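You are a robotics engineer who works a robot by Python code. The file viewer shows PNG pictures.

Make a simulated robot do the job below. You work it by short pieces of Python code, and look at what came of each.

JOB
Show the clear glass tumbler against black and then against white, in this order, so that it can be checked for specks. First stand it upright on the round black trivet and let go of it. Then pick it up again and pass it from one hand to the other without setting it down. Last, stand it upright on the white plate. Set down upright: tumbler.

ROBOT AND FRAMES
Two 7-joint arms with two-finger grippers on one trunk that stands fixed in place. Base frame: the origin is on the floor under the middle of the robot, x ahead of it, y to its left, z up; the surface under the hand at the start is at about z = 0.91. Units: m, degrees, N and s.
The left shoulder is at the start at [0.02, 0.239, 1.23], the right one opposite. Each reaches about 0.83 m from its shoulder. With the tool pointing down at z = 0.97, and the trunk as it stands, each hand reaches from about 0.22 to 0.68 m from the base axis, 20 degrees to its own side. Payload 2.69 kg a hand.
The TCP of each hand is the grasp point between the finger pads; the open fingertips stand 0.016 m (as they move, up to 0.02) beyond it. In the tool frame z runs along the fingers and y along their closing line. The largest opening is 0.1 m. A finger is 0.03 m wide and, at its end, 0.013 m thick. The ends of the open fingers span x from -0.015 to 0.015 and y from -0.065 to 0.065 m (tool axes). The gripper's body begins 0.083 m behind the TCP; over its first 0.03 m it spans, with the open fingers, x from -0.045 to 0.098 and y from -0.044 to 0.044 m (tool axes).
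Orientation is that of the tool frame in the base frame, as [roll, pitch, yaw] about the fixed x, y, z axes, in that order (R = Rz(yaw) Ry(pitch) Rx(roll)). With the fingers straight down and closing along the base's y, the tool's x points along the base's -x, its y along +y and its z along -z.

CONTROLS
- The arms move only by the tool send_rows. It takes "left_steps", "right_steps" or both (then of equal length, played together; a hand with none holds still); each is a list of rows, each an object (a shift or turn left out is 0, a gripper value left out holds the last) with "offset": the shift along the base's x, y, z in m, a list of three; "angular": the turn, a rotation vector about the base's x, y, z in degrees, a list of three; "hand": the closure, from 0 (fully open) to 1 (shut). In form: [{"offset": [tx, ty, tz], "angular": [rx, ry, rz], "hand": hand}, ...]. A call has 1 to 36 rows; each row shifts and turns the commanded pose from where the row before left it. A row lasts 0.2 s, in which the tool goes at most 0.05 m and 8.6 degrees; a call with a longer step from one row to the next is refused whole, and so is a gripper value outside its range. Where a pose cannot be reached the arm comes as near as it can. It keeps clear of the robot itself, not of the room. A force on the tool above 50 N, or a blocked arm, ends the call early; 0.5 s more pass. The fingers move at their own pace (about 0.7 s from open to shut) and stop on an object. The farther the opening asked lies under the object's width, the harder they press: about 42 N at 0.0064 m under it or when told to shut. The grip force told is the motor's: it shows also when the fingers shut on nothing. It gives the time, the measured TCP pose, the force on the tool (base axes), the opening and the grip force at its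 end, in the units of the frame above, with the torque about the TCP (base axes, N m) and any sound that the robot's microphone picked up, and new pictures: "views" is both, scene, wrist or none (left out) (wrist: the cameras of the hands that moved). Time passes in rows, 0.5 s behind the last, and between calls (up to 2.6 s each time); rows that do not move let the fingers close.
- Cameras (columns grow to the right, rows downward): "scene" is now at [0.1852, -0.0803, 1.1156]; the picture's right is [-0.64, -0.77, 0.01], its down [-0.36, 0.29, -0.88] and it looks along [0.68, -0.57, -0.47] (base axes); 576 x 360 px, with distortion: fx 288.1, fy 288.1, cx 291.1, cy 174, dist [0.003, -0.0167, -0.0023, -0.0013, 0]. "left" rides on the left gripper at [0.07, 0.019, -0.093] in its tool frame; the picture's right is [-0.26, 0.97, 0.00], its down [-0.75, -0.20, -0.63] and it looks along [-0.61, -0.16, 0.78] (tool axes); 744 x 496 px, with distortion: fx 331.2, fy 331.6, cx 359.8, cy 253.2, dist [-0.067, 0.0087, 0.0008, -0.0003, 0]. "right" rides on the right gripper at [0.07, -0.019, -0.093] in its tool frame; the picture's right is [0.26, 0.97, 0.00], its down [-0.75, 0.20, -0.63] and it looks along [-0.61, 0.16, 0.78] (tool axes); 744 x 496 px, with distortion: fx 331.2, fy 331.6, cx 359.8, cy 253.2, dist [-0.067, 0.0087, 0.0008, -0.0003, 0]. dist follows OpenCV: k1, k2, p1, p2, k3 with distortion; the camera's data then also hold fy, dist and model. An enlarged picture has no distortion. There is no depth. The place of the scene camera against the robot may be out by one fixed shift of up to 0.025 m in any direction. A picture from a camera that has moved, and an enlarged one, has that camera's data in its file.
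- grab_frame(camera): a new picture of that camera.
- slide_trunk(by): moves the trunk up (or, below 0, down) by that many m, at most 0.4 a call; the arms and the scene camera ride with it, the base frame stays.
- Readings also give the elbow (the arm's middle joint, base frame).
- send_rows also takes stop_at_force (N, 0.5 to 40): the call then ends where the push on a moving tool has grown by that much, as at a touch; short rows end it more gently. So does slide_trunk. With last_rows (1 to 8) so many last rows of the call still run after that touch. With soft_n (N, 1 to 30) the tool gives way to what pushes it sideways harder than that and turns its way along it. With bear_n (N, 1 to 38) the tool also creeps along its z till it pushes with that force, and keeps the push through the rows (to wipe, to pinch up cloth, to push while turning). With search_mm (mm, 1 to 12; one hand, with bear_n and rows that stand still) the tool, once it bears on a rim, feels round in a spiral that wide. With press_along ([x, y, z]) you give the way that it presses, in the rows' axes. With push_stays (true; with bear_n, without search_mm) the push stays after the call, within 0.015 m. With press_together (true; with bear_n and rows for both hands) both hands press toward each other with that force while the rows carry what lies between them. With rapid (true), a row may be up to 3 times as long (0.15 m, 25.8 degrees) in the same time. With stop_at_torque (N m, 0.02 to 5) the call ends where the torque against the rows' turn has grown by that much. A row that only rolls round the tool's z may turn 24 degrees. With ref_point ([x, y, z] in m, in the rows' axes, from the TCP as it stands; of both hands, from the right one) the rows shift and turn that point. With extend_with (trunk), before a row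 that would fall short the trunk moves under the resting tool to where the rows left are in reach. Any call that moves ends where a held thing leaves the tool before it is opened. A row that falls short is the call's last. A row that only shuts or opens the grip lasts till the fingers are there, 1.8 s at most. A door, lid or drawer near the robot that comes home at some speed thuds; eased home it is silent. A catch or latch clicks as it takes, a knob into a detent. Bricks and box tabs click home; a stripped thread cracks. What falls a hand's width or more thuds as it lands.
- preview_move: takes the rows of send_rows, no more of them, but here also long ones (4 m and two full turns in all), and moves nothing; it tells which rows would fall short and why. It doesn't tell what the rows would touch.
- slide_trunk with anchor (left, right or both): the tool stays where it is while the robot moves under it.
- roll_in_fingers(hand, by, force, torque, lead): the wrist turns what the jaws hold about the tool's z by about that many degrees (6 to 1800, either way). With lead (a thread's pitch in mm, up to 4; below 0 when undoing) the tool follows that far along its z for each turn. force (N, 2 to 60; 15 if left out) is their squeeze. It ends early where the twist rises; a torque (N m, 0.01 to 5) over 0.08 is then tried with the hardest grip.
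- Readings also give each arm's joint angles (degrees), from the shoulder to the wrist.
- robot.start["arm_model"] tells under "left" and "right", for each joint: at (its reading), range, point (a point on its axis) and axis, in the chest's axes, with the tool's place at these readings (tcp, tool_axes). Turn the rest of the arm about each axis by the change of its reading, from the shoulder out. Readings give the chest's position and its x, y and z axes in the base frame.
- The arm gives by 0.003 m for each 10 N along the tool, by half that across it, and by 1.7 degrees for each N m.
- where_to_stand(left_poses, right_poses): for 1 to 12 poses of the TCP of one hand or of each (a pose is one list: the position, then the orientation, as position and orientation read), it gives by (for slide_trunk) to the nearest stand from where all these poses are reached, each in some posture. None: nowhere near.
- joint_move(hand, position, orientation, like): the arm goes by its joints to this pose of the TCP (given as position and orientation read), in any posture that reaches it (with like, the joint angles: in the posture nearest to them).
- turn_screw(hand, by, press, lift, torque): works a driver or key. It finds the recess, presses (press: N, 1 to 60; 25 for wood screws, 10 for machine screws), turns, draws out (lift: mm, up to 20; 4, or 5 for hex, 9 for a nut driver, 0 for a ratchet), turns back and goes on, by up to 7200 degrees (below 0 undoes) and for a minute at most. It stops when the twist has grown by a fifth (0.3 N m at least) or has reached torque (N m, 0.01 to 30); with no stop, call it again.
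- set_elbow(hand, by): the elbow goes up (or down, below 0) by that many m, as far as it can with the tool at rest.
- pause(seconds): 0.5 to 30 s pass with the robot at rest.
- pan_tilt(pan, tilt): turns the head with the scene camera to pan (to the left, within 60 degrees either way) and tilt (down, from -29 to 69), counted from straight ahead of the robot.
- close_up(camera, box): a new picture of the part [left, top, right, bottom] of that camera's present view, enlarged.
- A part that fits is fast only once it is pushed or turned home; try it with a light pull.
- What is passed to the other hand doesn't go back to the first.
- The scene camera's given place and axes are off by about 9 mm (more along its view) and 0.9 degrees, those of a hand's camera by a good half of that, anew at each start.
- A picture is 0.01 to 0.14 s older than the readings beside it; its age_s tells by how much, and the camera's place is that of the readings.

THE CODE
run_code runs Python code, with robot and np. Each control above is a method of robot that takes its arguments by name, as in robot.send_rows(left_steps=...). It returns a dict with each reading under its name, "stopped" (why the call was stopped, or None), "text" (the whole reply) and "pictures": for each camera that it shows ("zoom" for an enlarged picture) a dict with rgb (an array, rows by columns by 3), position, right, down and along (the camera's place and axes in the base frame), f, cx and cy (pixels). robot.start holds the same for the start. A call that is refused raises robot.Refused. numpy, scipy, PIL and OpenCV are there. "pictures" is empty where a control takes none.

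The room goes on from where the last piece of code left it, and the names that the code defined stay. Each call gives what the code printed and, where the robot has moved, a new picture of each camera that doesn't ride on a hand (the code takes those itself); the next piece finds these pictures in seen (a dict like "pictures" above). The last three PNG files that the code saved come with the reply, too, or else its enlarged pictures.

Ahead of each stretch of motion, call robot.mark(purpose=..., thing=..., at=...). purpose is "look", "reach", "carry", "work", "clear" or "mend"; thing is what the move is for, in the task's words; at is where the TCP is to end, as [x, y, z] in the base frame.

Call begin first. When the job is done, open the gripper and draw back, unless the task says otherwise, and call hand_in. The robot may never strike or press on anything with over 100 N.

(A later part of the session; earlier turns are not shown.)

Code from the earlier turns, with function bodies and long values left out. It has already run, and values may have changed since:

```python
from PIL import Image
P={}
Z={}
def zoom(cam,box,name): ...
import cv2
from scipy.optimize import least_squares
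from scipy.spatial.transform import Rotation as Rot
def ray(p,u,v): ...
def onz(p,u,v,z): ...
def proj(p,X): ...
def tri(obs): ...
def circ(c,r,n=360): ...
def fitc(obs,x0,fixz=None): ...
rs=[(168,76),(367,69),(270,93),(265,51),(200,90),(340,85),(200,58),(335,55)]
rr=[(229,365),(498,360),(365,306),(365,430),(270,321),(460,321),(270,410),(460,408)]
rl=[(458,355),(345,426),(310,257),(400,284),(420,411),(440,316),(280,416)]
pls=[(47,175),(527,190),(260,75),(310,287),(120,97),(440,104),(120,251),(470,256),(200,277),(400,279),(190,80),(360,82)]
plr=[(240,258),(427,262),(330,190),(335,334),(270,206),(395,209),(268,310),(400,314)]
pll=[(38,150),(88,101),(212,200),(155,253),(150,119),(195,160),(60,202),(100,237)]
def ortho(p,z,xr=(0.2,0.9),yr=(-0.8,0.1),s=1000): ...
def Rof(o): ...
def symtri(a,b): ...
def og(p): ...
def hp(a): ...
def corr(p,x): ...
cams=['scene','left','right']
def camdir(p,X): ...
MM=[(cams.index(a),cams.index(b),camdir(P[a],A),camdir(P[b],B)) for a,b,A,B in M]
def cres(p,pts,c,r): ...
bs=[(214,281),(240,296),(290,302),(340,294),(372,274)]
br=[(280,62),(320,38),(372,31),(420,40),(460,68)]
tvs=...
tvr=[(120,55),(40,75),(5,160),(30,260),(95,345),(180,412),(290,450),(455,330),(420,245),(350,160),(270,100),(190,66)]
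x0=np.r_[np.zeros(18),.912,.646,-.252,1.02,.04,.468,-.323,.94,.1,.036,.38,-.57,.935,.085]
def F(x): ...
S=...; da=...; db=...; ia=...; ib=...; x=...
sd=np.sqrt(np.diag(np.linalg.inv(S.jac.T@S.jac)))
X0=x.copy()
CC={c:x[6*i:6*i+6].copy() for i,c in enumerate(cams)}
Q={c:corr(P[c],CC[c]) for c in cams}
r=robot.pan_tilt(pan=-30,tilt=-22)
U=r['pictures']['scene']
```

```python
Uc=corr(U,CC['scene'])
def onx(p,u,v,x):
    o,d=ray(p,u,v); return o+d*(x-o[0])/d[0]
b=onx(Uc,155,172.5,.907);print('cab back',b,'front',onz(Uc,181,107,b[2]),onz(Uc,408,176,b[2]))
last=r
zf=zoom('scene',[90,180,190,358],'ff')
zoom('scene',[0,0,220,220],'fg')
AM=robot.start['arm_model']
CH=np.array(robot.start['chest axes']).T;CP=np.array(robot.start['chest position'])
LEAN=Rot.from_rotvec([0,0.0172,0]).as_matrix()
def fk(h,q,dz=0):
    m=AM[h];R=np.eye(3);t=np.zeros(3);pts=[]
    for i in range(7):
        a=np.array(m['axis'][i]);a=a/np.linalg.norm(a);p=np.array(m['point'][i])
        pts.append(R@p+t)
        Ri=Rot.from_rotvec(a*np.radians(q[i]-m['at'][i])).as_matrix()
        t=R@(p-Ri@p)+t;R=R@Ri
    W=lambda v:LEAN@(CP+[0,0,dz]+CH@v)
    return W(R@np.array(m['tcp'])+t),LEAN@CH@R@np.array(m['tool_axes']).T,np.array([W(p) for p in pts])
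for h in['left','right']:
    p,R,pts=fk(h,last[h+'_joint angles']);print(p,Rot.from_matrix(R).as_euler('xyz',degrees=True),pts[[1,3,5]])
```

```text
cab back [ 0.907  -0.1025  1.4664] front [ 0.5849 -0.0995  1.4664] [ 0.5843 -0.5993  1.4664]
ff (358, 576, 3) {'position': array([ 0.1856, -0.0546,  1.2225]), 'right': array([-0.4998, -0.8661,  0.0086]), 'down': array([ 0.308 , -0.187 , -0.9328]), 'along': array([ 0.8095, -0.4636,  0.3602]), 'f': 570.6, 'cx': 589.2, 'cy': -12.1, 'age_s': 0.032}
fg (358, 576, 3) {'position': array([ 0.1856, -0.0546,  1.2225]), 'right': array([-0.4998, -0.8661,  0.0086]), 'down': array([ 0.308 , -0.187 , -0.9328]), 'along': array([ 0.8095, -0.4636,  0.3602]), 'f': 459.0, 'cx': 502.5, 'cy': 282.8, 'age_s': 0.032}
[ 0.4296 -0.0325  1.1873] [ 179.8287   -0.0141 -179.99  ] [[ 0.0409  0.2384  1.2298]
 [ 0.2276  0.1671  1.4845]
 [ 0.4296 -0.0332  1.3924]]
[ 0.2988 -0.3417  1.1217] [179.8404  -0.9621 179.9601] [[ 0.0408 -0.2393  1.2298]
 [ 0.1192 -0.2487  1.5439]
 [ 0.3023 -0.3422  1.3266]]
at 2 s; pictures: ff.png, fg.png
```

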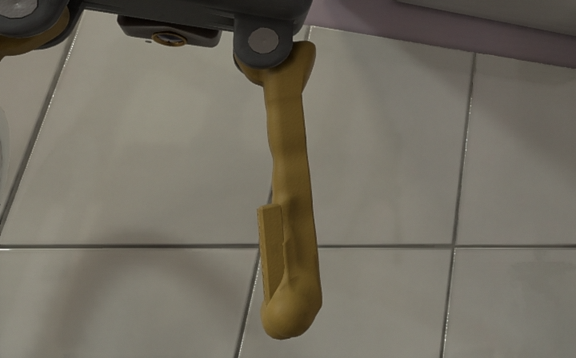

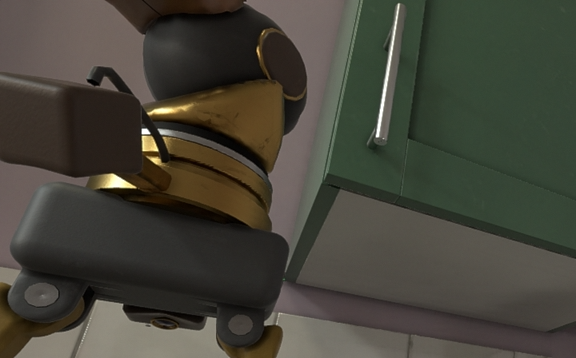

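```python
RL=Rof(last['left_orientation']);pL=np.array(last['left_position'])
ffc=corr(Z['ff'],CC['scene']);fgc=corr(Z['fg'],CC['scene'])
for n,p,uv,dx in [('pivot',ffc,(263,40),.015),('padrear',ffc,(262,207),.011),('padtip',ffc,(269,298),.011),('tip',ffc,(285,339),.0),('tipout',ffc,(322,300),-.005),('tipin',ffc,(261,315),.008),('knuckle',ffc,(315,45),0),('piv2',fgc,(41,294),.015),('piv1',fgc,(240,324),.015),('bodyR',fgc,(288,250),0.015),('bodyL',fgc,(12,250),.025),('ballR',fgc,(307,70),0),('ballL',fgc,(144,50),0),('camR',fgc,(90,90),.09),('camRb',fgc,(80,176),.09)]:
    print(n,RL.T@(onx(p,*uv,pL[0]-dx)-pL))
def Rtool(az,tilt,up=False):
    # fingers point toward azimuth az, tilted 'tilt' deg from straight down; up: camera on top
    R=Rot.from_euler('z',az,degrees=True)*Rot.from_euler('y',-tilt,degrees=True)*Rot.from_euler('xyz',[180,0,180],degrees=True)
    if up: R=R*Rot.from_euler('z',180,degrees=True)
    return R.as_matrix()
def ik(h,p,R,q0,dz=0,w=2e-5):
    lo,hi=np.array(AM[h]['range']).T
    def f(q):
        a,B,_=fk(h,q,dz);return np.r_[a-p,0.2*Rot.from_matrix(B@R.T).as_rotvec(),w*(q-q0)]
    s=least_squares(f,np.clip(q0,lo+1.1,hi-1.1),bounds=(lo+1,hi-1));return s.x,np.linalg.norm(s.fun[:6])
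qL0=np.array(last['left_joint angles']);qR0=np.array(last['right_joint angles'])
def show(h,n,p,R,q0,dz=0):
    q,e=ik(h,np.array(p),R,q0,dz);pts=fk(h,q,dz)[2];print(h,n,q.round(0),'err %.4f'%e,'elb',pts[3].round(2),'wr',pts[5].round(2));return q
for t in[15,25,35,45,55]:
    q=show('right','pick%d'%t,[.654,-.257,.99],Rtool(0,t),qR0)
    show('right','triv%d'%t,[.38,-.568,1.01],Rtool(-30,t),q)
for t in[25,35,45,55]:
    show('left','plate%d'%t,[.463,-.324,.965],Rtool(-53,t),qL0)
    show('left','plate%d low'%t,[.463,-.324,.965],Rtool(-53,t),qL0,-.1)
```

```text
pivot [ 0.0152 -0.0264 -0.0918]
padrear [ 0.0111 -0.0379 -0.037 ]
padtip [ 0.011  -0.0457 -0.0098]
tip [-0.     -0.0539  0.0041]
tipout [-0.005  -0.0641 -0.0065]
tipin [ 0.008  -0.0446 -0.0046]
knuckle [ 0.0002 -0.0442 -0.0963]
piv2 [ 0.0152  0.0394 -0.0921]
piv1 [ 0.0152 -0.0263 -0.0921]
bodyR [ 0.0152 -0.0386 -0.1311]
bodyL [ 0.0252  0.0484 -0.1039]
ballR [ 0.0004 -0.0283 -0.2518]
ballL [ 0.0004  0.0436 -0.2247]
camR [ 0.0902  0.0248 -0.1359]
camRb [ 0.0902  0.0193 -0.1087]
right pick15 [116.  -4. -11.  62.  18. -39. -12.] err 0.0000 elb [ 0.35 -0.22  1.34] wr [ 0.6  -0.26  1.19]
right triv15 [148.  29. -37. 106.  13. -17. -28.] err 0.0000 elb [ 0.21 -0.41  1.45] wr [ 0.33 -0.54  1.21]
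right pick25 [121.  -2.  -7.  75.  19. -21. -16.] err 0.0000 elb [ 0.34 -0.23  1.36] wr [ 0.57 -0.26  1.18]
right triv25 [155.  34. -37. 113.   9.  -2. -28.] err 0.0000 elb [ 0.18 -0.43  1.45] wr [ 0.31 -0.52  1.2 ]
right pick35 [123.   2.  -1.  84.  17.  -3. -18.] err 0.0000 elb [ 0.33 -0.25  1.37] wr [ 0.54 -0.26  1.16]
right triv35 [159.  39. -38. 120.  -2.  14. -23.] err 0.0000 elb [ 0.15 -0.46  1.44] wr [ 0.28 -0.51  1.18]
right pick45 [123.   6.   4.  91.   8.  14. -15.] err 0.0000 elb [ 0.33 -0.27  1.37] wr [ 0.51 -0.26  1.13]
right triv45 [156.  39. -39. 124. -16.  31.  -9.] err 0.0000 elb [ 0.16 -0.46  1.44] wr [ 0.25 -0.5   1.15]
right pick55 [121.   8.   4.  95.   2.  30. -10.] err 0.0000 elb [ 0.33 -0.28  1.36] wr [ 0.49 -0.26  1.11]
right triv55 [145.  35. -40. 127. -23.  51.   3.] err 0.0000 elb [ 0.21 -0.44  1.42] wr [ 0.23 -0.48  1.13]
left plate25 [  77.  -22.   90.   58. -117.  -58.   31.] err 0.0432 elb [0.32 0.09 1.16] wr [ 0.4  -0.2   1.14]
left plate25 low [  92.  -22.   90.   60. -102.  -61.   31.] err 0.0413 elb [0.33 0.09 1.14] wr [ 0.4  -0.2   1.14]
left plate35 [  74.  -22.   90.   59. -126.  -53.   35.] err 0.0235 elb [0.32 0.09 1.15] wr [ 0.39 -0.2   1.13]
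left plate35 low [  90.  -22.   90.   62. -111.  -56.   36.] err 0.0211 elb [0.33 0.09 1.13] wr [ 0.39 -0.2   1.13]
left plate45 [  71.  -22.   90.   61. -137.  -49.   41.] err 0.0056 elb [0.31 0.09 1.13] wr [ 0.38 -0.2   1.11]
left plate45 low [  88.  -22.   89.   64. -122.  -53.   43.] err 0.0027 elb [0.33 0.09 1.11] wr [ 0.38 -0.2   1.11]
left plate55 [  82.  -22.   70.   65. -145.  -36.   71.] err 0.0000 elb [0.32 0.09 1.18] wr [ 0.36 -0.19  1.08]
left plate55 low [ 102.  -22.   69.   71. -128.  -34.   73.] err 0.0000 elb [0.32 0.09 1.17] wr [ 0.36 -0.19  1.08]
at 2 s; pictures: none, as the robot has not moved
```

```python
from scipy.spatial import cKDTree
def box(xr,yr,zr,s=.003):
    g=[np.linspace(a,b,max(2,int((b-a)/s)+1)) for a,b in(xr,yr,zr)]
    G=np.stack(np.meshgrid(*g,indexing='ij'),-1)
    m=np.ones(G.shape[:3],bool);m[1:-1,1:-1,1:-1]=False
    return G[m]
def grip_pts(ang,side):
    # finger in own frame (pad parallel at ang=0), pivot (0.033,-0.08)
    f=np.vstack([box((-.015,.015),(-.0045,.010),(.055,.1)),box((-.015,.015),(-.004,.012),(0,.055)),box((-.015,.015),(-.01,.018),(-.005,.012))])
    c,s=np.cos(np.radians(ang)),np.sin(np.radians(ang))
    f=np.stack([f[:,0],.033+c*f[:,1]+s*f[:,2],-.08-s*f[:,1]+c*f[:,2]],1)
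    cam=box((.045,.1),(-.02,.065),(-.135,-.083),.005)*[1,side,1]
    return np.vstack([f,f*[1,-1,1],box((-.045,.045),(-.046,.046),(-.25,-.083),.005),cam])
GP={(a,s):grip_pts(a,s) for a in(7,16) for s in(1,-1)}
def clr(tR,hR,tL,hL,daz):
    RR=Rtool(0,tR);RLl=Rtool(-daz,tL);out=[]
    for aR,aL in((7,16),(16,7)):
        A=GP[(aR,-1)]@RR.T+[0,0,hR];B=GP[(aL,1)]@RLl.T+[0,0,hL]
        out.append(cKDTree(A).query(B)[0].min())
    return np.round(np.array(out)*1000).astype(int)
for tL,hL in((52,.035),(55,.04)):
  for tR in(15,25,35,45,55):
    print(tL,hL,tR,[ (d,tuple(clr(tR,.074,tL,hL,d).tolist())) for d in(90,105,120,135,150,180)])
for az in(-53,-65,-75,-85):
  for t in (48,52,56):
    show('left','plate az%d t%d'%(az,t),[.463,-.324,.962],Rtool(az,t),qL0)
```

```text
52 0.035 15 [(90, (1, 0)), (105, (0, 0)), (120, (0, 0)), (135, (0, 0)), (150, (1, 1)), (180, (1, 3))]
52 0.035 25 [(90, (1, 0)), (105, (0, 0)), (120, (0, 0)), (135, (1, 0)), (150, (1, 0)), (180, (1, 4))]
52 0.035 35 [(90, (0, 0)), (105, (0, 0)), (120, (1, 1)), (135, (1, 0)), (150, (1, 0)), (180, (0, 4))]
52 0.035 45 [(90, (0, 0)), (105, (1, 0)), (120, (0, 0)), (135, (0, 0)), (150, (0, 1)), (180, (1, 4))]
52 0.035 55 [(90, (0, 0)), (105, (1, 0)), (120, (0, 0)), (135, (1, 0)), (150, (1, 0)), (180, (1, 3))]
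55 0.04 15 [(90, (1, 0)), (105, (1, 0)), (120, (0, 0)), (135, (1, 0)), (150, (0, 0)), (180, (1, 2))]
55 0.04 25 [(90, (1, 1)), (105, (0, 1)), (120, (1, 0)), (135, (1, 0)), (150, (1, 0)), (180, (1, 3))]
55 0.04 35 [(90, (1, 0)), (105, (1, 0)), (120, (1, 0)), (135, (1, 1)), (150, (1, 1)), (180, (1, 3))]
55 0.04 45 [(90, (1, 1)), (105, (1, 0)), (120, (1, 0)), (135, (1, 0)), (150, (0, 1)), (180, (0, 2))]
55 0.04 55 [(90, (1, 0)), (105, (0, 0)), (120, (1, 0)), (135, (0, 0)), (150, (1, 1)), (180, (1, 2))]
left plate az-53 t48 [  71.  -22.   88.   61. -141.  -47.   44.] err 0.0010 elb [0.31 0.09 1.13] wr [ 0.37 -0.2   1.1 ]
left plate az-53 t52 [  79.  -22.   75.   63. -140.  -38.   61.] err 0.0001 elb [0.32 0.09 1.16] wr [ 0.37 -0.19  1.09]
left plate az-53 t56 [  82.  -22.   69.   65. -148.  -35.   74.] err 0.0000 elb [0.32 0.09 1.17] wr [ 0.36 -0.19  1.08]
left plate az-65 t48 [  84.  -22.   72.   58. -113.  -29.   34.] err 0.0001 elb [0.33 0.09 1.18] wr [ 0.4  -0.19  1.1 ]
left plate az-65 t52 [  87.  -22.   65.   61. -121.  -22.   48.] err 0.0001 elb [0.33 0.09 1.2 ] wr [ 0.39 -0.18  1.09]
left plate az-65 t56 [  89.  -22.   60.   63.   42.   17. -111.] err 0.0002 elb [0.33 0.09 1.2 ] wr [ 0.39 -0.17  1.08]
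left plate az-75 t48 [ 85. -22.  70.  54. -86. -24.   2.] err 0.0001 elb [0.33 0.09 1.19] wr [ 0.42 -0.18  1.1 ]
left plate az-75 t52 [ 88. -22.  62.  57. -82. -15.   5.] err 0.0000 elb [0.33 0.09 1.2 ] wr [ 0.42 -0.17  1.09]
left plate az-75 t56 [ 90. -22.  58.  58. -85.  -7.  13.] err 0.0001 elb [0.33 0.09 1.21] wr [ 0.42 -0.16  1.08]
left plate az-85 t48 [ 78. -22.  80.  46. -74. -33. -28.] err 0.0002 elb [0.32 0.09 1.16] wr [ 0.45 -0.17  1.1 ]
left plate az-85 t52 [ 84. -22.  67.  49. -49. -22. -39.] err 0.0000 elb [0.33 0.09 1.18] wr [ 0.45 -0.16  1.09]
left plate az-85 t56 [ 82. -20.  68.  50. -46. -19. -44.] err 0.0000 elb [0.33 0.1  1.17] wr [ 0.45 -0.15  1.08]
at 2 s; pictures: none, as the robot has not moved
```

```python
def clr(tR,hR,tL,hL,daz,upR=False,upL=False):
    RR=Rtool(0,tR,upR);RLl=Rtool(-daz,tL,upL);out=[]
    for aR,aL in((7,16),(7,7),(16,7)):
        A=GP[(aR,-1)]@RR.T+[0,0,hR];B=GP[(aL,1)]@RLl.T+[0,0,hL]
        out.append(min(.03,cKDTree(A).query(B,distance_upper_bound=.03)[0].min()))
    return int(round(min(out)*1000))
print('right top, left low')
for tL,hL,upL in((50,.03,False),(55,.037,False),(60,.025,True),(65,.028,True),(70,.035,True)):
  for tR in(0,20,50,65,75,85):
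    print(tL,hL,upL,tR,[ (d,clr(tR,.076,tL,hL,d,False,upL)) for d in(90,120,150,165,180)])
print('right low, left top')
for tR,hR in((65,.025),(70,.025),(75,.025),(85,.025)):
  for tL in(50,58,65):
    print(tR,hR,tL,[ (d,clr(tR,hR,tL,.074,d)) for d in(90,120,135,150,165,180)])
```

```text
right top, left low
50 0.03 False 0 [(90, 0), (120, 0), (150, 0), (165, 0), (180, 0)]
50 0.03 False 20 [(90, 1), (120, 0), (150, 0), (165, 0), (180, 0)]
50 0.03 False 50 [(90, 0), (120, 0), (150, 0), (165, 0), (180, 0)]
50 0.03 False 65 [(90, 0), (120, 0), (150, 0), (165, 0), (180, 0)]
50 0.03 False 75 [(90, 0), (120, 0), (150, 0), (165, 0), (180, 1)]
50 0.03 False 85 [(90, 0), (120, 0), (150, 0), (165, 0), (180, 0)]
55 0.037 False 0 [(90, 0), (120, 0), (150, 0), (165, 1), (180, 0)]
55 0.037 False 20 [(90, 1), (120, 0), (150, 0), (165, 0), (180, 0)]
55 0.037 False 50 [(90, 0), (120, 1), (150, 0), (165, 0), (180, 0)]
55 0.037 False 65 [(90, 0), (120, 0), (150, 0), (165, 0), (180, 0)]
55 0.037 False 75 [(90, 0), (120, 0), (150, 0), (165, 0), (180, 0)]
55 0.037 False 85 [(90, 0), (120, 0), (150, 0), (165, 0), (180, 0)]
60 0.025 True 0 [(90, 0), (120, 1), (150, 0), (165, 0), (180, 1)]
60 0.025 True 20 [(90, 1), (120, 0), (150, 0), (165, 2), (180, 7)]
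60 0.025 True 50 [(90, 0), (120, 0), (150, 0), (165, 1), (180, 6)]
60 0.025 True 65 [(90, 0), (120, 0), (150, 0), (165, 1), (180, 5)]
60 0.025 True 75 [(90, 0), (120, 0), (150, 1), (165, 1), (180, 5)]
60 0.025 True 85 [(90, 0), (120, 0), (150, 0), (165, 1), (180, 6)]
65 0.028 True 0 [(90, 0), (120, 0), (150, 0), (165, 1), (180, 2)]
65 0.028 True 20 [(90, 0), (120, 0), (150, 0), (165, 3), (180, 8)]
65 0.028 True 50 [(90, 0), (120, 0), (150, 0), (165, 0), (180, 4)]
65 0.028 True 65 [(90, 1), (120, 0), (150, 0), (165, 1), (180, 4)]
65 0.028 True 75 [(90, 0), (120, 0), (150, 1), (165, 1), (180, 4)]
65 0.028 True 85 [(90, 0), (120, 0), (150, 0), (165, 1), (180, 6)]
70 0.035 True 0 [(90, 0), (120, 0), (150, 0), (165, 0), (180, 1)]
70 0.035 True 20 [(90, 0), (120, 0), (150, 0), (165, 0), (180, 4)]
70 0.035 True 50 [(90, 1), (120, 1), (150, 1), (165, 1), (180, 1)]
70 0.035 True 65 [(90, 1), (120, 0), (150, 0), (165, 0), (180, 1)]
70 0.035 True 75 [(90, 1), (120, 0), (150, 0), (165, 1), (180, 1)]
70 0.035 True 85 [(90, 0), (120, 0), (150, 0), (165, 1), (180, 2)]
right low, left top
65 0.025 50 [(90, 1), (120, 0), (135, 0), (150, 1), (165, 1), (180, 5)]
65 0.025 58 [(90, 0), (120, 1), (135, 0), (150, 1), (165, 1), (180, 5)]
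65 0.025 65 [(90, 1), (120, 0), (135, 0), (150, 1), (165, 1), (180, 5)]
70 0.025 50 [(90, 1), (120, 0), (135, 1), (150, 1), (165, 3), (180, 6)]
70 0.025 58 [(90, 0), (120, 1), (135, 0), (150, 1), (165, 3), (180, 6)]
70 0.025 65 [(90, 1), (120, 0), (135, 0), (150, 1), (165, 3), (180, 7)]
75 0.025 50 [(90, 3), (120, 1), (135, 1), (150, 2), (165, 5), (180, 8)]
75 0.025 58 [(90, 2), (120, 1), (135, 1), (150, 2), (165, 5), (180, 8)]
75 0.025 65 [(90, 2), (120, 1), (135, 1), (150, 3), (165, 6), (180, 8)]
85 0.025 50 [(90, 9), (120, 8), (135, 7), (150, 8), (165, 9), (180, 9)]
85 0.025 58 [(90, 9), (120, 9), (135, 8), (150, 8), (165, 9), (180, 10)]
85 0.025 65 [(90, 9), (120, 9), (135, 9), (150, 10), (165, 10), (180, 11)]
at 2 s; pictures: none, as the robot has not moved
```

```python
trc=corr(Z['tr'],CC['right'])
print('handle top',tri([(Q['scene'],484,198),(trc,180,12)]),'bottom',tri([(Q['scene'],456,267),(trc,393,15)]))
print('edge',[onz(Q['right'],u,v,X0[18]) for u,v in((150,47),(300,84),(400,110))])
for tR,hR in((80,.025),(82,.025),(85,.024)):
    print(tR,hR,[ (d,clr(tR,hR,52,.074,d)) for d in(90,105,120,135,150,165,180)])
q=qR0
for n,p,R in [('pre',[.58,-.257,1.05],Rtool(0,45)),('pick',[.654,-.257,.985],Rtool(0,45)),('up',[.6,-.3,1.06],Rtool(0,45)),('mid',[.48,-.44,1.06],Rtool(0,45)),('triv',[.365,-.568,1.003],Rtool(0,45)),
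   ('back',[.31,-.568,1.03],Rtool(0,60)),('low',[.365,-.568,.965],Rtool(0,82)),('lift',[.365,-.568,1.03],Rtool(0,82)),('m',[.42,-.4,1.03],Rtool(25,82)),('ho',[.47,-.22,1.03],Rtool(45,82)),('ho',[.47,-.22,1.03],Rtool(65,82)),('ho',[.47,-.22,1.03],Rtool(85,82))]:
    q=show('right',n,p,R,q)
q=qL0
for az in(-55,-70,-85):
  q=show('left','pre',np.array([.47,-.22,1.08])-.08*Rtool(az,52)[:,2],Rtool(az,52),qL0)
  q=show('left','ho',[.47,-.22,1.08],Rtool(az,52),q)
```

```text
handle top (array([ 0.2961, -0.6346,  0.8488]), [0.0004, 0.0004]) bottom (array([ 0.2922, -0.6222,  0.691 ]), [0.0003, 0.0003])
edge [array([ 0.2911, -0.5054,  0.9226]), array([ 0.2909, -0.3895,  0.9226]), array([ 0.2899, -0.3062,  0.9226])]
80 0.025 [(90, 5), (105, 2), (120, 3), (135, 3), (150, 5), (165, 7), (180, 9)]
82 0.025 [(90, 7), (105, 4), (120, 5), (135, 5), (150, 6), (165, 8), (180, 9)]
85 0.024 [(90, 9), (105, 6), (120, 9), (135, 8), (150, 9), (165, 10), (180, 10)]
right pre [139.   7.   2. 112.   8.  19. -15.] err 0.0000 elb [ 0.28 -0.28  1.45] wr [ 0.44 -0.26  1.19]
right pick [122.   6.   4.  90.   8.  15. -15.] err 0.0000 elb [ 0.33 -0.27  1.37] wr [ 0.51 -0.26  1.13]
right up [139.  13.   0. 106.   4.  14. -17.] err 0.0000 elb [ 0.27 -0.31  1.44] wr [ 0.46 -0.3   1.2 ]
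right mid [159.  40. -19. 121. -16.  14. -28.] err 0.0000 elb [ 0.16 -0.45  1.44] wr [ 0.34 -0.44  1.2 ]
right triv [162.  46. -51. 115. -82.  31.  22.] err 0.0000 elb [ 0.13 -0.49  1.42] wr [ 0.22 -0.57  1.15]
right back [169.  48. -68. 122. -82.  54.  10.] err 0.0000 elb [ 0.09 -0.5   1.42] wr [ 0.13 -0.57  1.13]
right low [169.  76. -59. 106. -81.  64.  -4.] err 0.0000 elb [ 0.07 -0.56  1.28] wr [ 0.16 -0.57  0.99]
right lift [169.  64. -61. 113. -77.  67.  -0.] err 0.0000 elb [ 0.08 -0.54  1.34] wr [ 0.16 -0.57  1.06]
right m [165.  70. -38. 121. -92.  49.  -6.] err 0.0000 elb [ 0.09 -0.55  1.31] wr [ 0.24 -0.49  1.06]
right ho [169. 134.  -0. 125. -90. -26. -43.] err 0.0244 elb [ 0.02 -0.47  1.  ] wr [ 0.3  -0.37  1.05]
right ho [169. 125.   0. 119. -56. -35. -72.] err 0.0553 elb [ 0.03 -0.5   1.04] wr [ 0.31 -0.41  1.05]
right ho [169. 120.   0. 116. -43. -47. -83.] err 0.0955 elb [ 0.04 -0.52  1.07] wr [ 0.32 -0.43  1.06]
left pre [153. -21.  38. 109. -29.  17.  19.] err 0.0000 elb [0.2  0.11 1.48] wr [ 0.34 -0.04  1.26]
left ho [134. -22.  41.  93.   6.  12. -26.] err 0.0001 elb [0.27 0.1  1.41] wr [ 0.38 -0.09  1.21]
left pre [134.  -2.  47. 103. -53.   3.   9.] err 0.0000 elb [0.29 0.21 1.43] wr [ 0.39 -0.01  1.26]
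left ho [124. -12.  46.  89. -53.   3.   9.] err 0.0000 elb [0.31 0.15 1.38] wr [ 0.41 -0.07  1.21]
left pre [111.  11.  69.  92. -49. -23. -26.] err 0.0000 elb [0.35 0.27 1.33] wr [0.45 0.   1.26]
left ho [105.  -0.  68.  81. -50. -21. -27.] err 0.0000 elb [0.36 0.21 1.29] wr [ 0.46 -0.06  1.21]
at 2 s; pictures: none, as the robot has not moved
```

```python
def cur(h): return np.array(last[h+'_position']),Rof(last[h+'_orientation'])
def longrows(h,wps):
    p,R=cur(h);rows=[]
    for w in wps:
        if w is None: rows.append({'offset':[0,0,0]});continue
        p2=np.array(w[0]);R2=w[1]
        rows.append({'offset':(p2-p).tolist(),'angular':Rot.from_matrix(R2@R.T).as_rotvec(degrees=True).tolist()});p,R=p2,R2
    return rows
WR=[([.58,-.257,1.05],Rtool(0,45)),([.654,-.257,.985],Rtool(0,45)),([.6,-.3,1.06],Rtool(0,45)),([.365,-.568,1.06],Rtool(-10,45)),([.365,-.568,1.003],Rtool(-10,45)),
   ([.31,-.558,1.03],Rtool(-10,60)),([.365,-.568,.965],Rtool(-5,84)),([.365,-.568,1.06],Rtool(-5,84)),([.42,-.4,1.07],Rtool(25,84)),([.47,-.22,1.07],Rtool(65,84))]
r=robot.preview_move(right_steps=longrows('right',WR));print(r['text']);print(r.keys())
WL=[([.47,-.15,1.16],Rtool(-85,52)),([.47,-.22,1.12],Rtool(-85,52)),([.463,-.324,1.06],Rtool(-70,52)),([.463,-.324,1.0],Rtool(-70,52))]
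r=robot.preview_move(left_steps=longrows('left',WL));print(r['text'])
```

```text
every row is in reach
dict_keys(['stopped', 'text', 'every row is in reach', 'pictures'])
every row is in reach
at 2 s; pictures: scene
```

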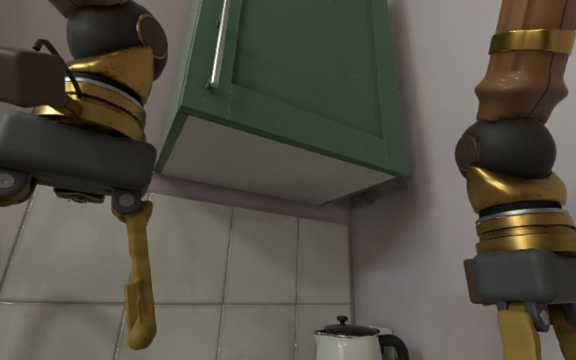

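```python
r=robot.preview_move(right_steps=longrows('right',WR+[None]),left_steps=longrows('left',[None]*9+WL[:2]));print(r['text'])
zoom('right',[110,165,270,345],'fr1')
zoom('right',[450,235,610,395],'fr2')
```

```text
every row is in reach
fr1 (500, 744, 3) {'position': array([ 0.2296, -0.3622,  1.214 ]), 'right': array([-0.2585,  0.9659,  0.0092]), 'down': array([0.7617, 0.198 , 0.617 ]), 'along': array([ 0.5942,  0.1665, -0.7868]), 'f': 883.2, 'cx': 839.8, 'cy': 245.6, 'age_s': 0.023}
fr2 (500, 744, 3) {'position': array([ 0.2296, -0.3622,  1.214 ]), 'right': array([-0.2585,  0.9659,  0.0092]), 'down': array([0.7617, 0.198 , 0.617 ]), 'along': array([ 0.5942,  0.1665, -0.7868]), 'f': 987.2, 'cx': -155.6, 'cy': 56.8, 'age_s': 0.023}
at 2 s; pictures: scene, fr1.png, fr2.png
```

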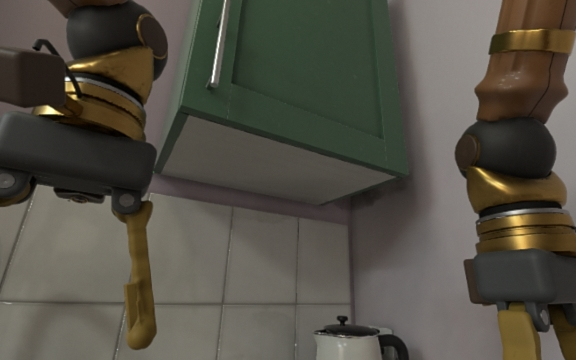

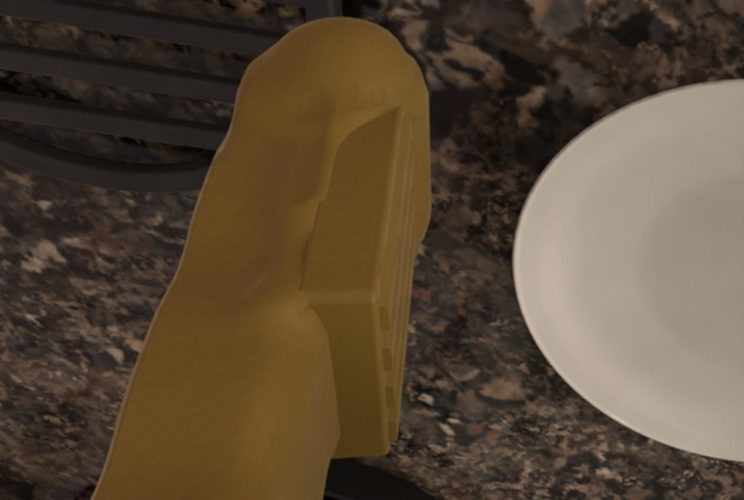

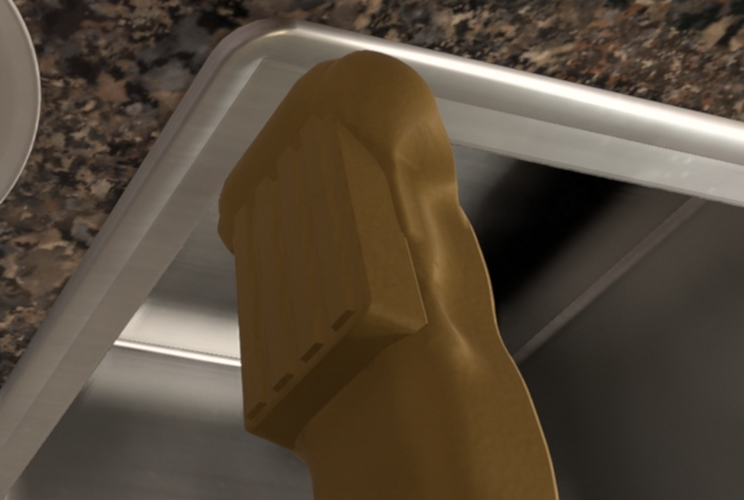

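```python
def pose(r,h): return np.array(r[h+'_position']),Rof(r[h+'_orientation'])
FO=[('fl1',1,pose(robot.start,'left'),-1,[(0,403,106),(1,375,258),(2,484,388)]),('fl2',1,pose(robot.start,'left'),1,[(0,277,131),(1,281,296),(2,279,450)]),
    ('fr1',2,pose(last,'right'),-1,[(0,400,107),(1,375,296),(2,388,455)]),('fr2',2,pose(last,'right'),1,[(0,332,117),(1,367,308),(2,247,430)]),
    ('fs',0,pose(robot.start,'right'),-1,[(3,367,116),(0,474,110)])]
def F2(x):
    r=list(F(x[:32]));w,y1,z1,y2,z2=x[32:37]
    for k in range(3): r[-18+k]*=0.5
    for n,i,(p,R),s,obs in FO:
        pts=np.array([[w,s*y1,z1],[w,s*y2,z2],[-w,s*y2,z2],[-w,s*y1,z1]])@R.T+p
        uv=proj(corr(Z[n],x[6*i:6*i+6]),pts)
        for k,u,v in obs: r+=list((uv[k]-[u,v])/4)
    r+=[(y1-.052)/.002,(z1-.002)/.003]
    return np.array(r)
S2=least_squares(F2,np.r_[X0,.011,.052,.002,.044,-.025],x_scale=.01);x=S2.x
sd=np.sqrt(np.diag(np.linalg.inv(S2.jac.T@S2.jac)))
print(x[:18].reshape(3,6));print('z',x[18],'glass',x[19:23],x[27],'plate',x[23:27],'trivet',x[28:32],'pad',x[32:]);print(sd);print(S2.fun[-48:].round(1))
X1=x.copy();CC={c:x[6*i:6*i+6].copy() for i,c in enumerate(cams)}
```

```text
[[ 0.0022 -0.0013  0.0107 -0.0015 -0.001  -0.0265]
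 [ 0.0017  0.005  -0.0011 -0.0075  0.0063  0.001 ]
 [-0.     -0.0022  0.0107  0.0042  0.0037 -0.0019]]
z 0.9191658013455132 glass [ 0.6605 -0.256   1.0104  0.0397] 0.0349238416031633 plate [ 0.4685 -0.3237  0.9394  0.0995] trivet [ 0.3867 -0.5682  0.9372  0.0842] pad [ 0.0104  0.0513 -0.0021  0.0431 -0.0291]
[0.0008 0.0018 0.0011 0.0011 0.002  0.0012 0.0002 0.0013 0.0016 0.0023 0.0013 0.0015 0.0004 0.0013 0.0016 0.0013 0.0029 0.0016 0.002  0.0014 0.001
 0.002  0.0003 0.001  0.0009 0.0021 0.0004 0.0009 0.0014 0.0025 0.0024 0.0009 0.0002 0.0004 0.002  0.0003 0.0019]
[ 0.2 -0.1  0.9 -0.1 -0.1 -2.5  0.5  1.4 -0.3 -1.2  1.   0.2 -0.  -0.6  3.   0.7  0.6 -0.3 -0.6  0.3  0.5  0.9 -0.3  0.1 -0.4  0.   0.4 -1.   0.1
  0.3 -0.3  0.   0.4  0.5  0.1 -0.3 -0.2 -0.3  0.1 -0.4 -0.1  0.2 -0.2 -0.4 -0.3  0.7 -0.3 -1.4]
at 2 s; pictures: none, as the robot has not moved
```

```python
from scipy.interpolate import PchipInterpolator
CMD={h:cur(h) for h in('left','right')}
def plan(h,wps,v=.035,w=7.,n=None,hand=None,nmin=3):
    p0,R0=CMD[h]
    Y=np.array([np.r_[p0,0,0,0]]+[np.r_[p,Rot.from_matrix(R@R0.T).as_rotvec(degrees=True)] for p,R in wps])
    cost=lambda D:np.maximum(np.linalg.norm(D[:,:3],axis=1)/v,np.linalg.norm(D[:,3:],axis=1)/w)
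    s=np.r_[0,np.cumsum(cost(np.diff(Y,axis=0))+1e-6)]
    D=PchipInterpolator(s,Y)(np.linspace(0,s[-1],600));L=np.r_[0,np.cumsum(cost(np.diff(D,axis=0)))]
    if n is None: n=max(nmin,int(np.ceil(L[-1]+3)))
    k=np.arange(n)+.5;sp=np.minimum(1,np.minimum(k,n-k)/3);u=np.r_[0,np.cumsum(sp)]/sp.sum()*L[-1]
    T_=np.stack([np.interp(u,L,D[:,i]) for i in range(6)],1);rows=[]
    for i in range(n):
        d=Rot.from_rotvec(T_[i+1,3:],degrees=True)*Rot.from_rotvec(T_[i,3:],degrees=True).inv()
        rows.append({'offset':(T_[i+1,:3]-T_[i,:3]).tolist(),'angular':d.as_rotvec(degrees=True).tolist()})
        if hand is not None: rows[-1]['hand']=hand
    return rows
def rep(r,hs):
    for h in hs: print(h,*[f"{k}={r[h+'_'+k]}" for k in('position','orientation','wrist_force','wrist_torque','opening','grip_force','joint angles','elbow')])
    print('stopped',r['stopped'],'chest',r['chest position'],{k:r[k] for k in r if k not in robot.start})
def send(left=None,right=None,**kw):
    global last
    a={}
    if left:a['left_steps']=left
    if right:a['right_steps']=right
    r=robot.send_rows(**a,**kw);last=r
    for h,rows in(('left',left),('right',right)):
        if not rows: continue
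        if r['stopped']: CMD[h]=cur(h);continue
        p,R=CMD[h]
        for w in rows:
            p=p+np.array(w.get('offset',[0,0,0]));R=Rot.from_rotvec(w.get('angular',[0,0,0]),degrees=True).as_matrix()@R
        CMD[h]=(p,R)
    rep(r,[h for h,rows in(('left',left),('right',right)) if rows]);return r
def overlay(p,cam,circles,name,sc=1.5,gamma=.8):
    im=cv2.resize(np.clip(255*(p['rgb']/255.)**gamma,0,255).astype(np.uint8),None,fx=sc,fy=sc,interpolation=cv2.INTER_CUBIC)
    for c,r_ in circles:
        for u,v in proj(corr(p,CC[cam]),circ(c,r_,40)):
            if abs(u)<5000 and abs(v)<5000: cv2.circle(im,(int(round((u+.5)*sc-.5)),int(round((v+.5)*sc-.5))),1,(0,255,0),-1)
    Image.fromarray(im).save(name+'.png')
G=X1[19:21].copy();ZC=X1[18];GH=.0912
robot.mark(purpose="look",thing="tumbler, trivet and plate",at=list(last['right_position']))
last=robot.pan_tilt(pan=-40,tilt=18)
Rp=Rtool(0,45);pg=np.r_[G,.985];pre=pg-.075*Rp[:,2]
robot.mark(purpose="reach",thing="clear glass tumbler",at=pg.tolist())
r=send(right=plan('right',[([.52,-.265,1.10],Rtool(0,36)),(pre,Rp)]),views='wrist')
W1=r['pictures']['right']
overlay(W1,'right',[(np.r_[G,ZC+GH],.0397),(np.r_[G,ZC],.035),(X1[23:26],X1[26])],'w1')
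```

```text
right position=[0.6058, -0.2563, 1.0388] orientation=[179.7, 45.0, 179.8] wrist_force=[-0.9, 0.2, 0.8] wrist_torque=[0.01, -0.01, -0.01] opening=0.0997 grip_force=0.0 joint angles=[134.9, 8.7, 4.1, 105.6, 13.1, 17.1, -21.1] elbow=[0.2644, -0.2839, 1.4332]
stopped None chest [0.0209, -0.0005, 1.2299] {"right joints allow a turn about the tool's z of": [290.0, -130.0]}
at 7 s; pictures: scene, w1.png
```

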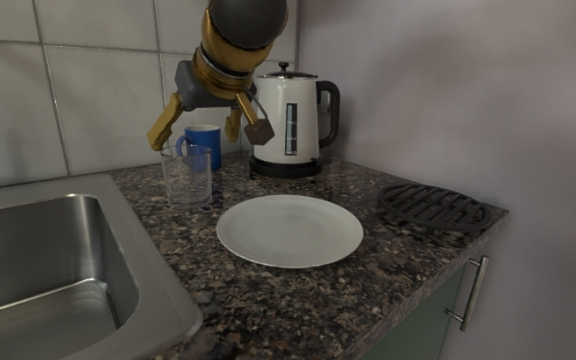

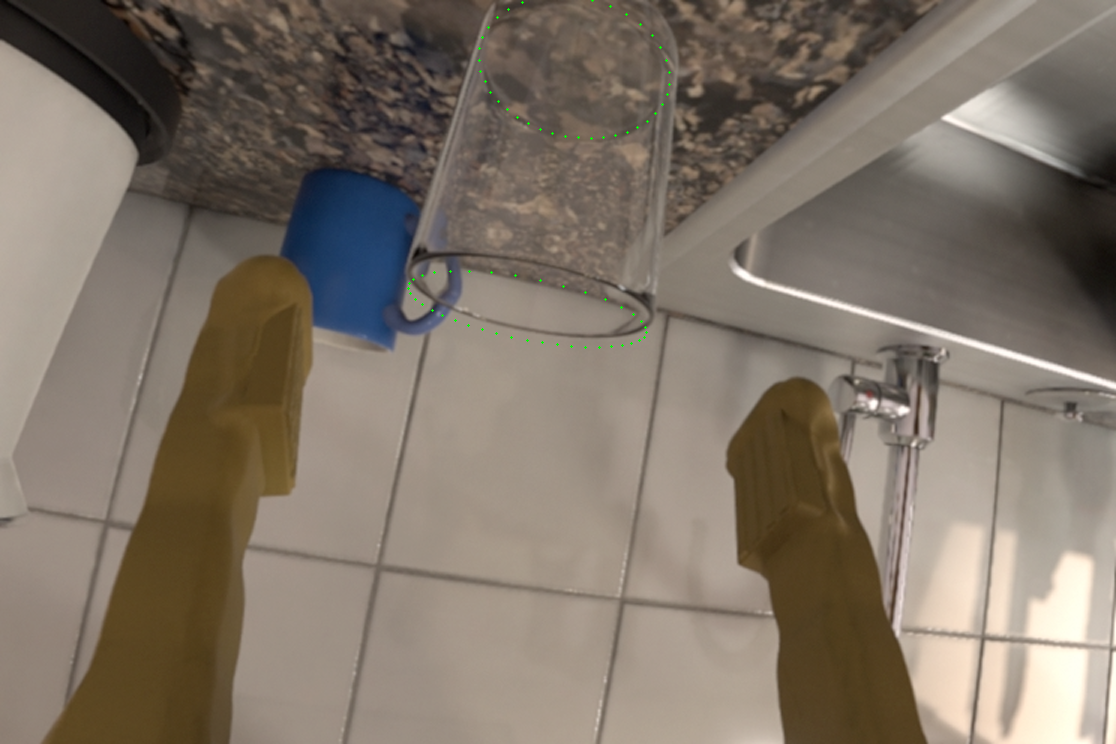

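```python
zoom('right',[250,130,460,260],'z1')
zoom('right',[280,0,480,130],'z1b')
```

```text
z1 (500, 744, 3) {'position': array([ 0.4884, -0.2764,  1.0546]), 'right': array([-0.1826,  0.967 , -0.1775]), 'down': array([0.0861, 0.1956, 0.9769]), 'along': array([ 0.9794,  0.1631, -0.1189]), 'f': 1154.2, 'cx': 389.0, 'cy': 456.4, 'age_s': 0.039}
z1b (500, 744, 3) {'position': array([ 0.4884, -0.2764,  1.0546]), 'right': array([-0.1826,  0.967 , -0.1775]), 'down': array([0.0861, 0.1956, 0.9769]), 'along': array([ 0.9794,  0.1631, -0.1189]), 'f': 1168.8, 'cx': 295.8, 'cy': 939.0, 'age_s': 0.039}
at 7 s; pictures: z1.png, z1b.png
```

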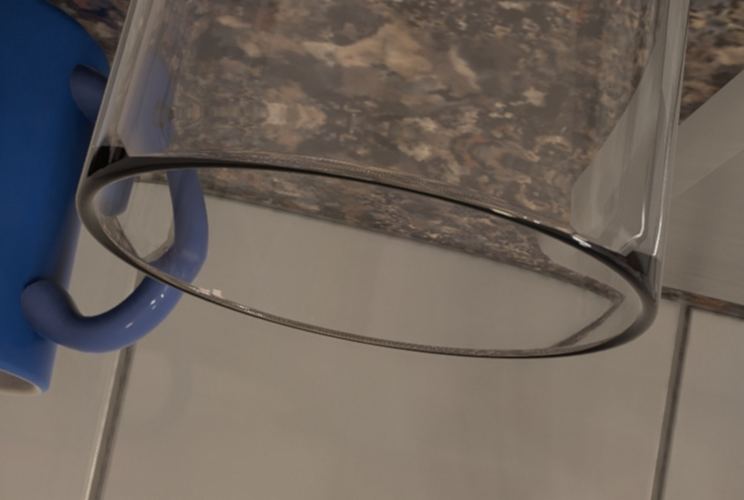

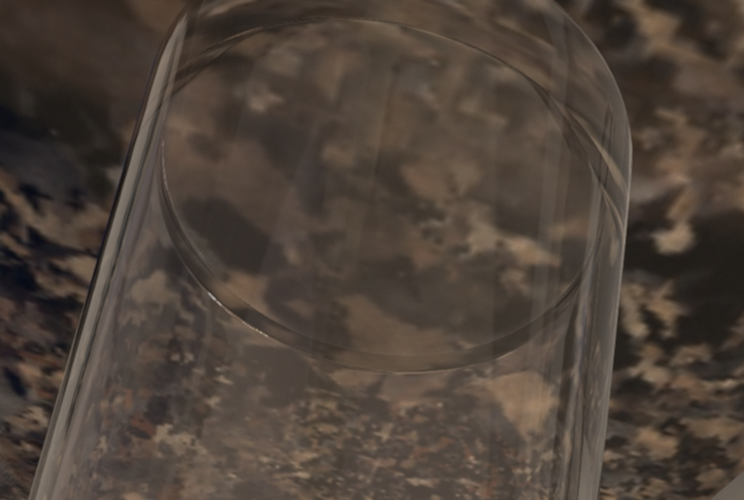

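```python
r1=[(77,200),(657,305),(200,156),(300,164),(400,181),(500,207),(600,245),(130,262),(220,303),(330,335),(450,356),(550,358),(620,343)]
def F3(x): return np.r_[F2(x),np.array(cres(corr(Z['z1'],x[12:18]),r1,x[19:22],x[22]))/.004]
S3=least_squares(F3,X1,x_scale=.01);x=S3.x
print(x[:18].reshape(3,6));print('z',x[18],'glass',x[19:23],x[27],'plate',x[23:27],'trivet',x[28:32],'pad',x[32:]);print(S3.fun[-61:].round(1))
X2=x.copy();CC={c:x[6*i:6*i+6].copy() for i,c in enumerate(cams)}
print(fitc([(corr(Z['z1'],CC['right']),r1)],x[19:23],fixz=x[21]))
Q={c:corr(P[c],CC[c]) for c in cams}
print('edge',[onz(Q['right'],u,v,x[18]) for u,v in((150,47),(300,84),(400,110))])
```

```text
[[ 0.0019  0.005   0.0143 -0.0021 -0.0002 -0.0269]
 [ 0.0018  0.0008  0.005  -0.0058  0.0055  0.0015]
 [-0.0001 -0.0063  0.0166  0.0056  0.0045 -0.0017]]
z 0.9119715210628095 glass [ 0.6598 -0.2561  1.0027  0.0398] 0.03504596901240677 plate [ 0.4682 -0.3235  0.9321  0.0993] trivet [ 0.3864 -0.5677  0.93    0.0841] pad [ 0.0103  0.051   0.0049  0.0428 -0.0221]
[ 0.2  0.4  1.2 -0.2 -0.  -2.6  0.5  0.2  1.4 -0.9  0.9  0.2 -0.  -1.8  4.6  0.9  0.7 -0.3 -0.6  0.3  0.4  1.1 -0.4  0.2 -0.4 -0.2  0.4 -1.   0.2
  0.2 -0.2 -0.1  0.5  0.5  0.2 -0.4 -0.4 -0.5  0.  -0.5 -0.1  0.1  0.3 -0.9 -0.   0.2 -0.5  1.   0.4  0.1  0.7  0.1 -0.1  0.1  1.  -0.2 -0.1  0.1
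  0.5  0.3 -0.5]
(array([ 0.6595, -0.2562,  1.0027,  0.0399]), np.float64(1.2))
edge [array([ 0.2976, -0.5055,  0.912 ]), array([ 0.2968, -0.3897,  0.912 ]), array([ 0.2954, -0.3065,  0.912 ])]
at 7 s; pictures: none, as the robot has not moved
```

```python
G=X2[19:21].copy();ZC=X2[18];GH=X2[21]-ZC
pg=np.array([G[0]+.001,G[1],.975])
robot.mark(purpose="reach",thing="clear glass tumbler",at=pg.tolist())
rows=plan('right',[(pg,Rp)],v=.02)+[{'hand':.265}]
r=send(right=rows,views='wrist')
overlay(r['pictures']['right'],'right',[(np.r_[G,ZC+GH],.0397),(np.r_[G,ZC],.035)],'w2')
```

```text
right position=[0.6587, -0.256, 0.9761] orientation=[179.9, 45.3, 180.0] wrist_force=[-0.7, -0.6, 0.3] wrist_torque=[0.07, 0.01, -0.02] opening=0.0868 grip_force=41.6 joint angles=[120.2, 8.0, 5.7, 88.9, 12.1, 15.3, -21.0] elbow=[0.3127, -0.2825, 1.3657]
stopped None chest [0.021, -0.0005, 1.2299] {"right joints allow a turn about the tool's z of": [320.0, -150.0]}
at 10 s; pictures: scene, w2.png
```

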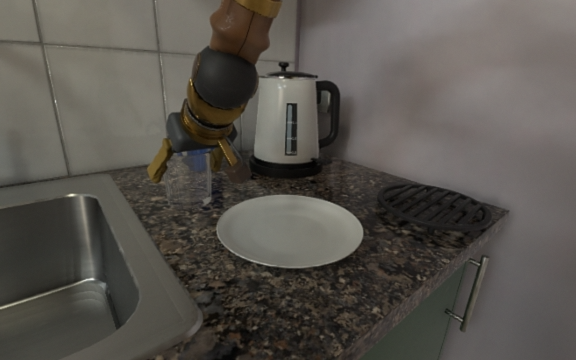

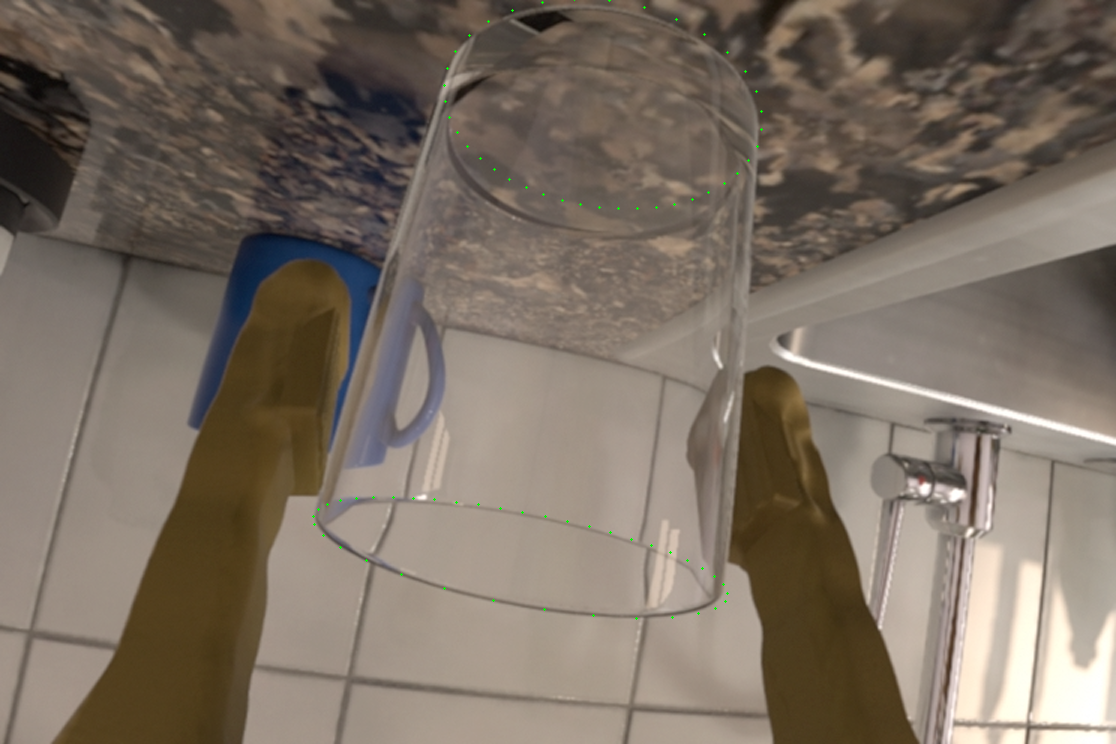

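```python
gp,gR=cur('right');hold=np.r_[G,ZC]-gp;print(hold)
TV=np.array([.370,-.5677]);ZT=.931
pt=np.r_[TV,ZT]-hold
WR=[([.62,-.285,1.05],Rp),([.40,-.54,1.055],Rp),(pt+[0,0,.016],Rp)]
print(robot.preview_move(right_steps=longrows('right',WR+[(pt,Rp),([.31,-.568,1.01],Rtool(0,60)),([.31,-.568,.965],Rtool(0,85)),([.372,-.568,.955],Rtool(0,85)),([.372,-.568,1.04],Rtool(0,85)),([.42,-.4,1.06],Rtool(25,85)),([.47,-.22,1.06],Rtool(65,85))]))['text'])
robot.mark(purpose="carry",thing="tumbler to the round black trivet",at=pt.tolist())
r=send(right=plan('right',[(pg+[0,0,.025],Rp)]+WR,v=.03),views='wrist')
p,R=cur('right');b=p+hold
overlay(r['pictures']['right'],'right',[(b+[0,0,GH],.0397),(b,.035),(X2[28:31],X2[31])],'w3',gamma=.6)
```

```text
[ 0.0011 -0.0001 -0.0641]
every row is in reach
right position=[0.3663, -0.5692, 1.0129] orientation=[-179.7, 45.1, 179.9] wrist_force=[0.2, 0.1, -2.3] wrist_torque=[-0.01, -0.01, -0.01] opening=0.0868 grip_force=42.3 joint angles=[159.2, 42.0, -51.3, 115.5, -81.9, 33.8, 24.5] elbow=[0.1163, -0.4728, 1.4319]
stopped None chest [0.0212, 0.0004, 1.2291] {"right joints allow a turn about the tool's z of": [140.0, -250.0]}
at 14 s; pictures: scene, w3.png
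```

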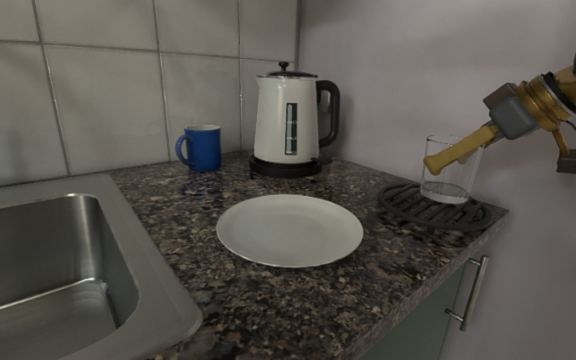

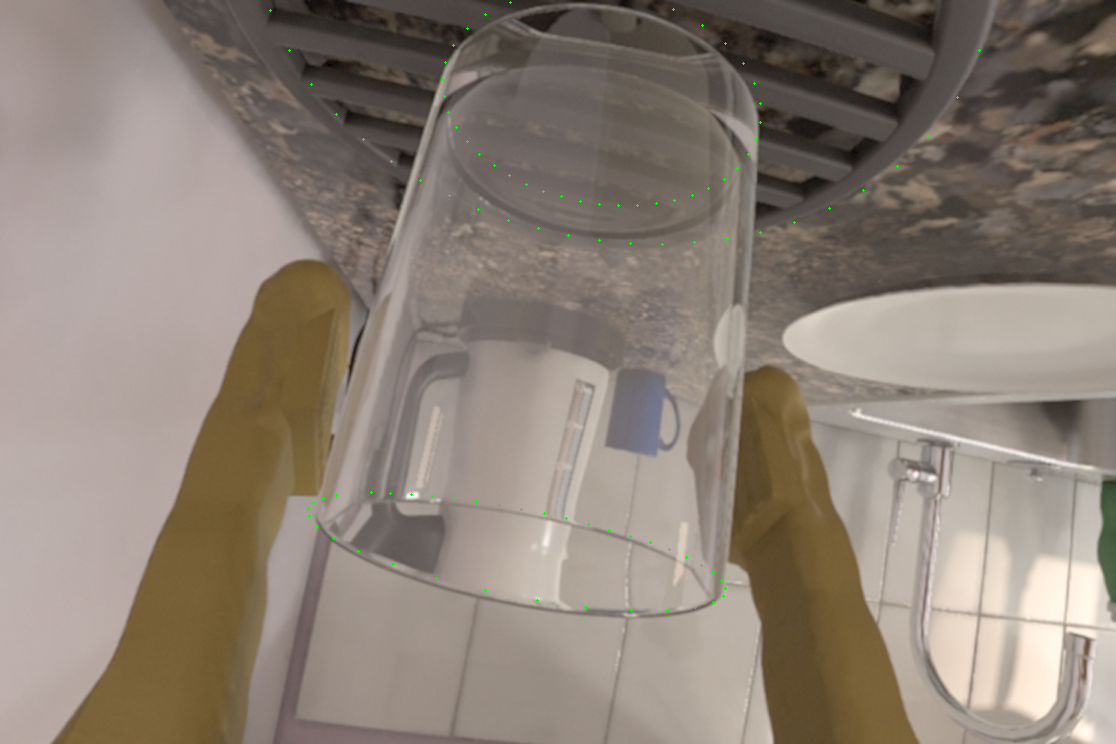

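```python
robot.mark(purpose="carry",thing="tumbler onto the round black trivet",at=pt.tolist())
rows=[{'offset':[.001,.0005,-.004]}]*3+[{'offset':[0,0,-.0012]}]*12
r=send(right=rows,stop_at_force=3,views='wrist')
zoom('scene',[365,110,525,240],'s4')
```

```text
right position=[0.3706, -0.5662, 0.9949] orientation=[179.6, 45.3, 179.7] wrist_force=[-0.2, 0.3, -2.0] wrist_torque=[-0.01, 0.0, -0.01] opening=0.0868 grip_force=41.8 joint angles=[152.8, 42.6, -49.2, 114.3, -78.4, 37.8, 22.4] elbow=[0.1401, -0.4745, 1.4191]
stopped stopped in row 11 (right hand): the force on the tool changed by as much as was asked; the commanded pose now lies on the row's line, as far along as the tool got chest [0.0212, 0.0019, 1.2296] {"right joints allow a turn about the tool's z of": [150.0, -260.0], 'stopped in row 11 (right hand)': "the force on the tool changed by as much as was asked; the commanded pose now lies on the row's line, as far along as the tool got"}
s4 (358, 576, 3) {'position': array([ 0.1887, -0.0833,  1.1364]), 'right': array([-0.6428, -0.7659,  0.011 ]), 'down': array([-0.2515,  0.1974, -0.9475]), 'along': array([ 0.7236, -0.6119, -0.3195]), 'f': 787.1, 'cx': -136.1, 'cy': 174.9, 'age_s': 0.042}
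at 17 s; pictures: scene, s4.png
```

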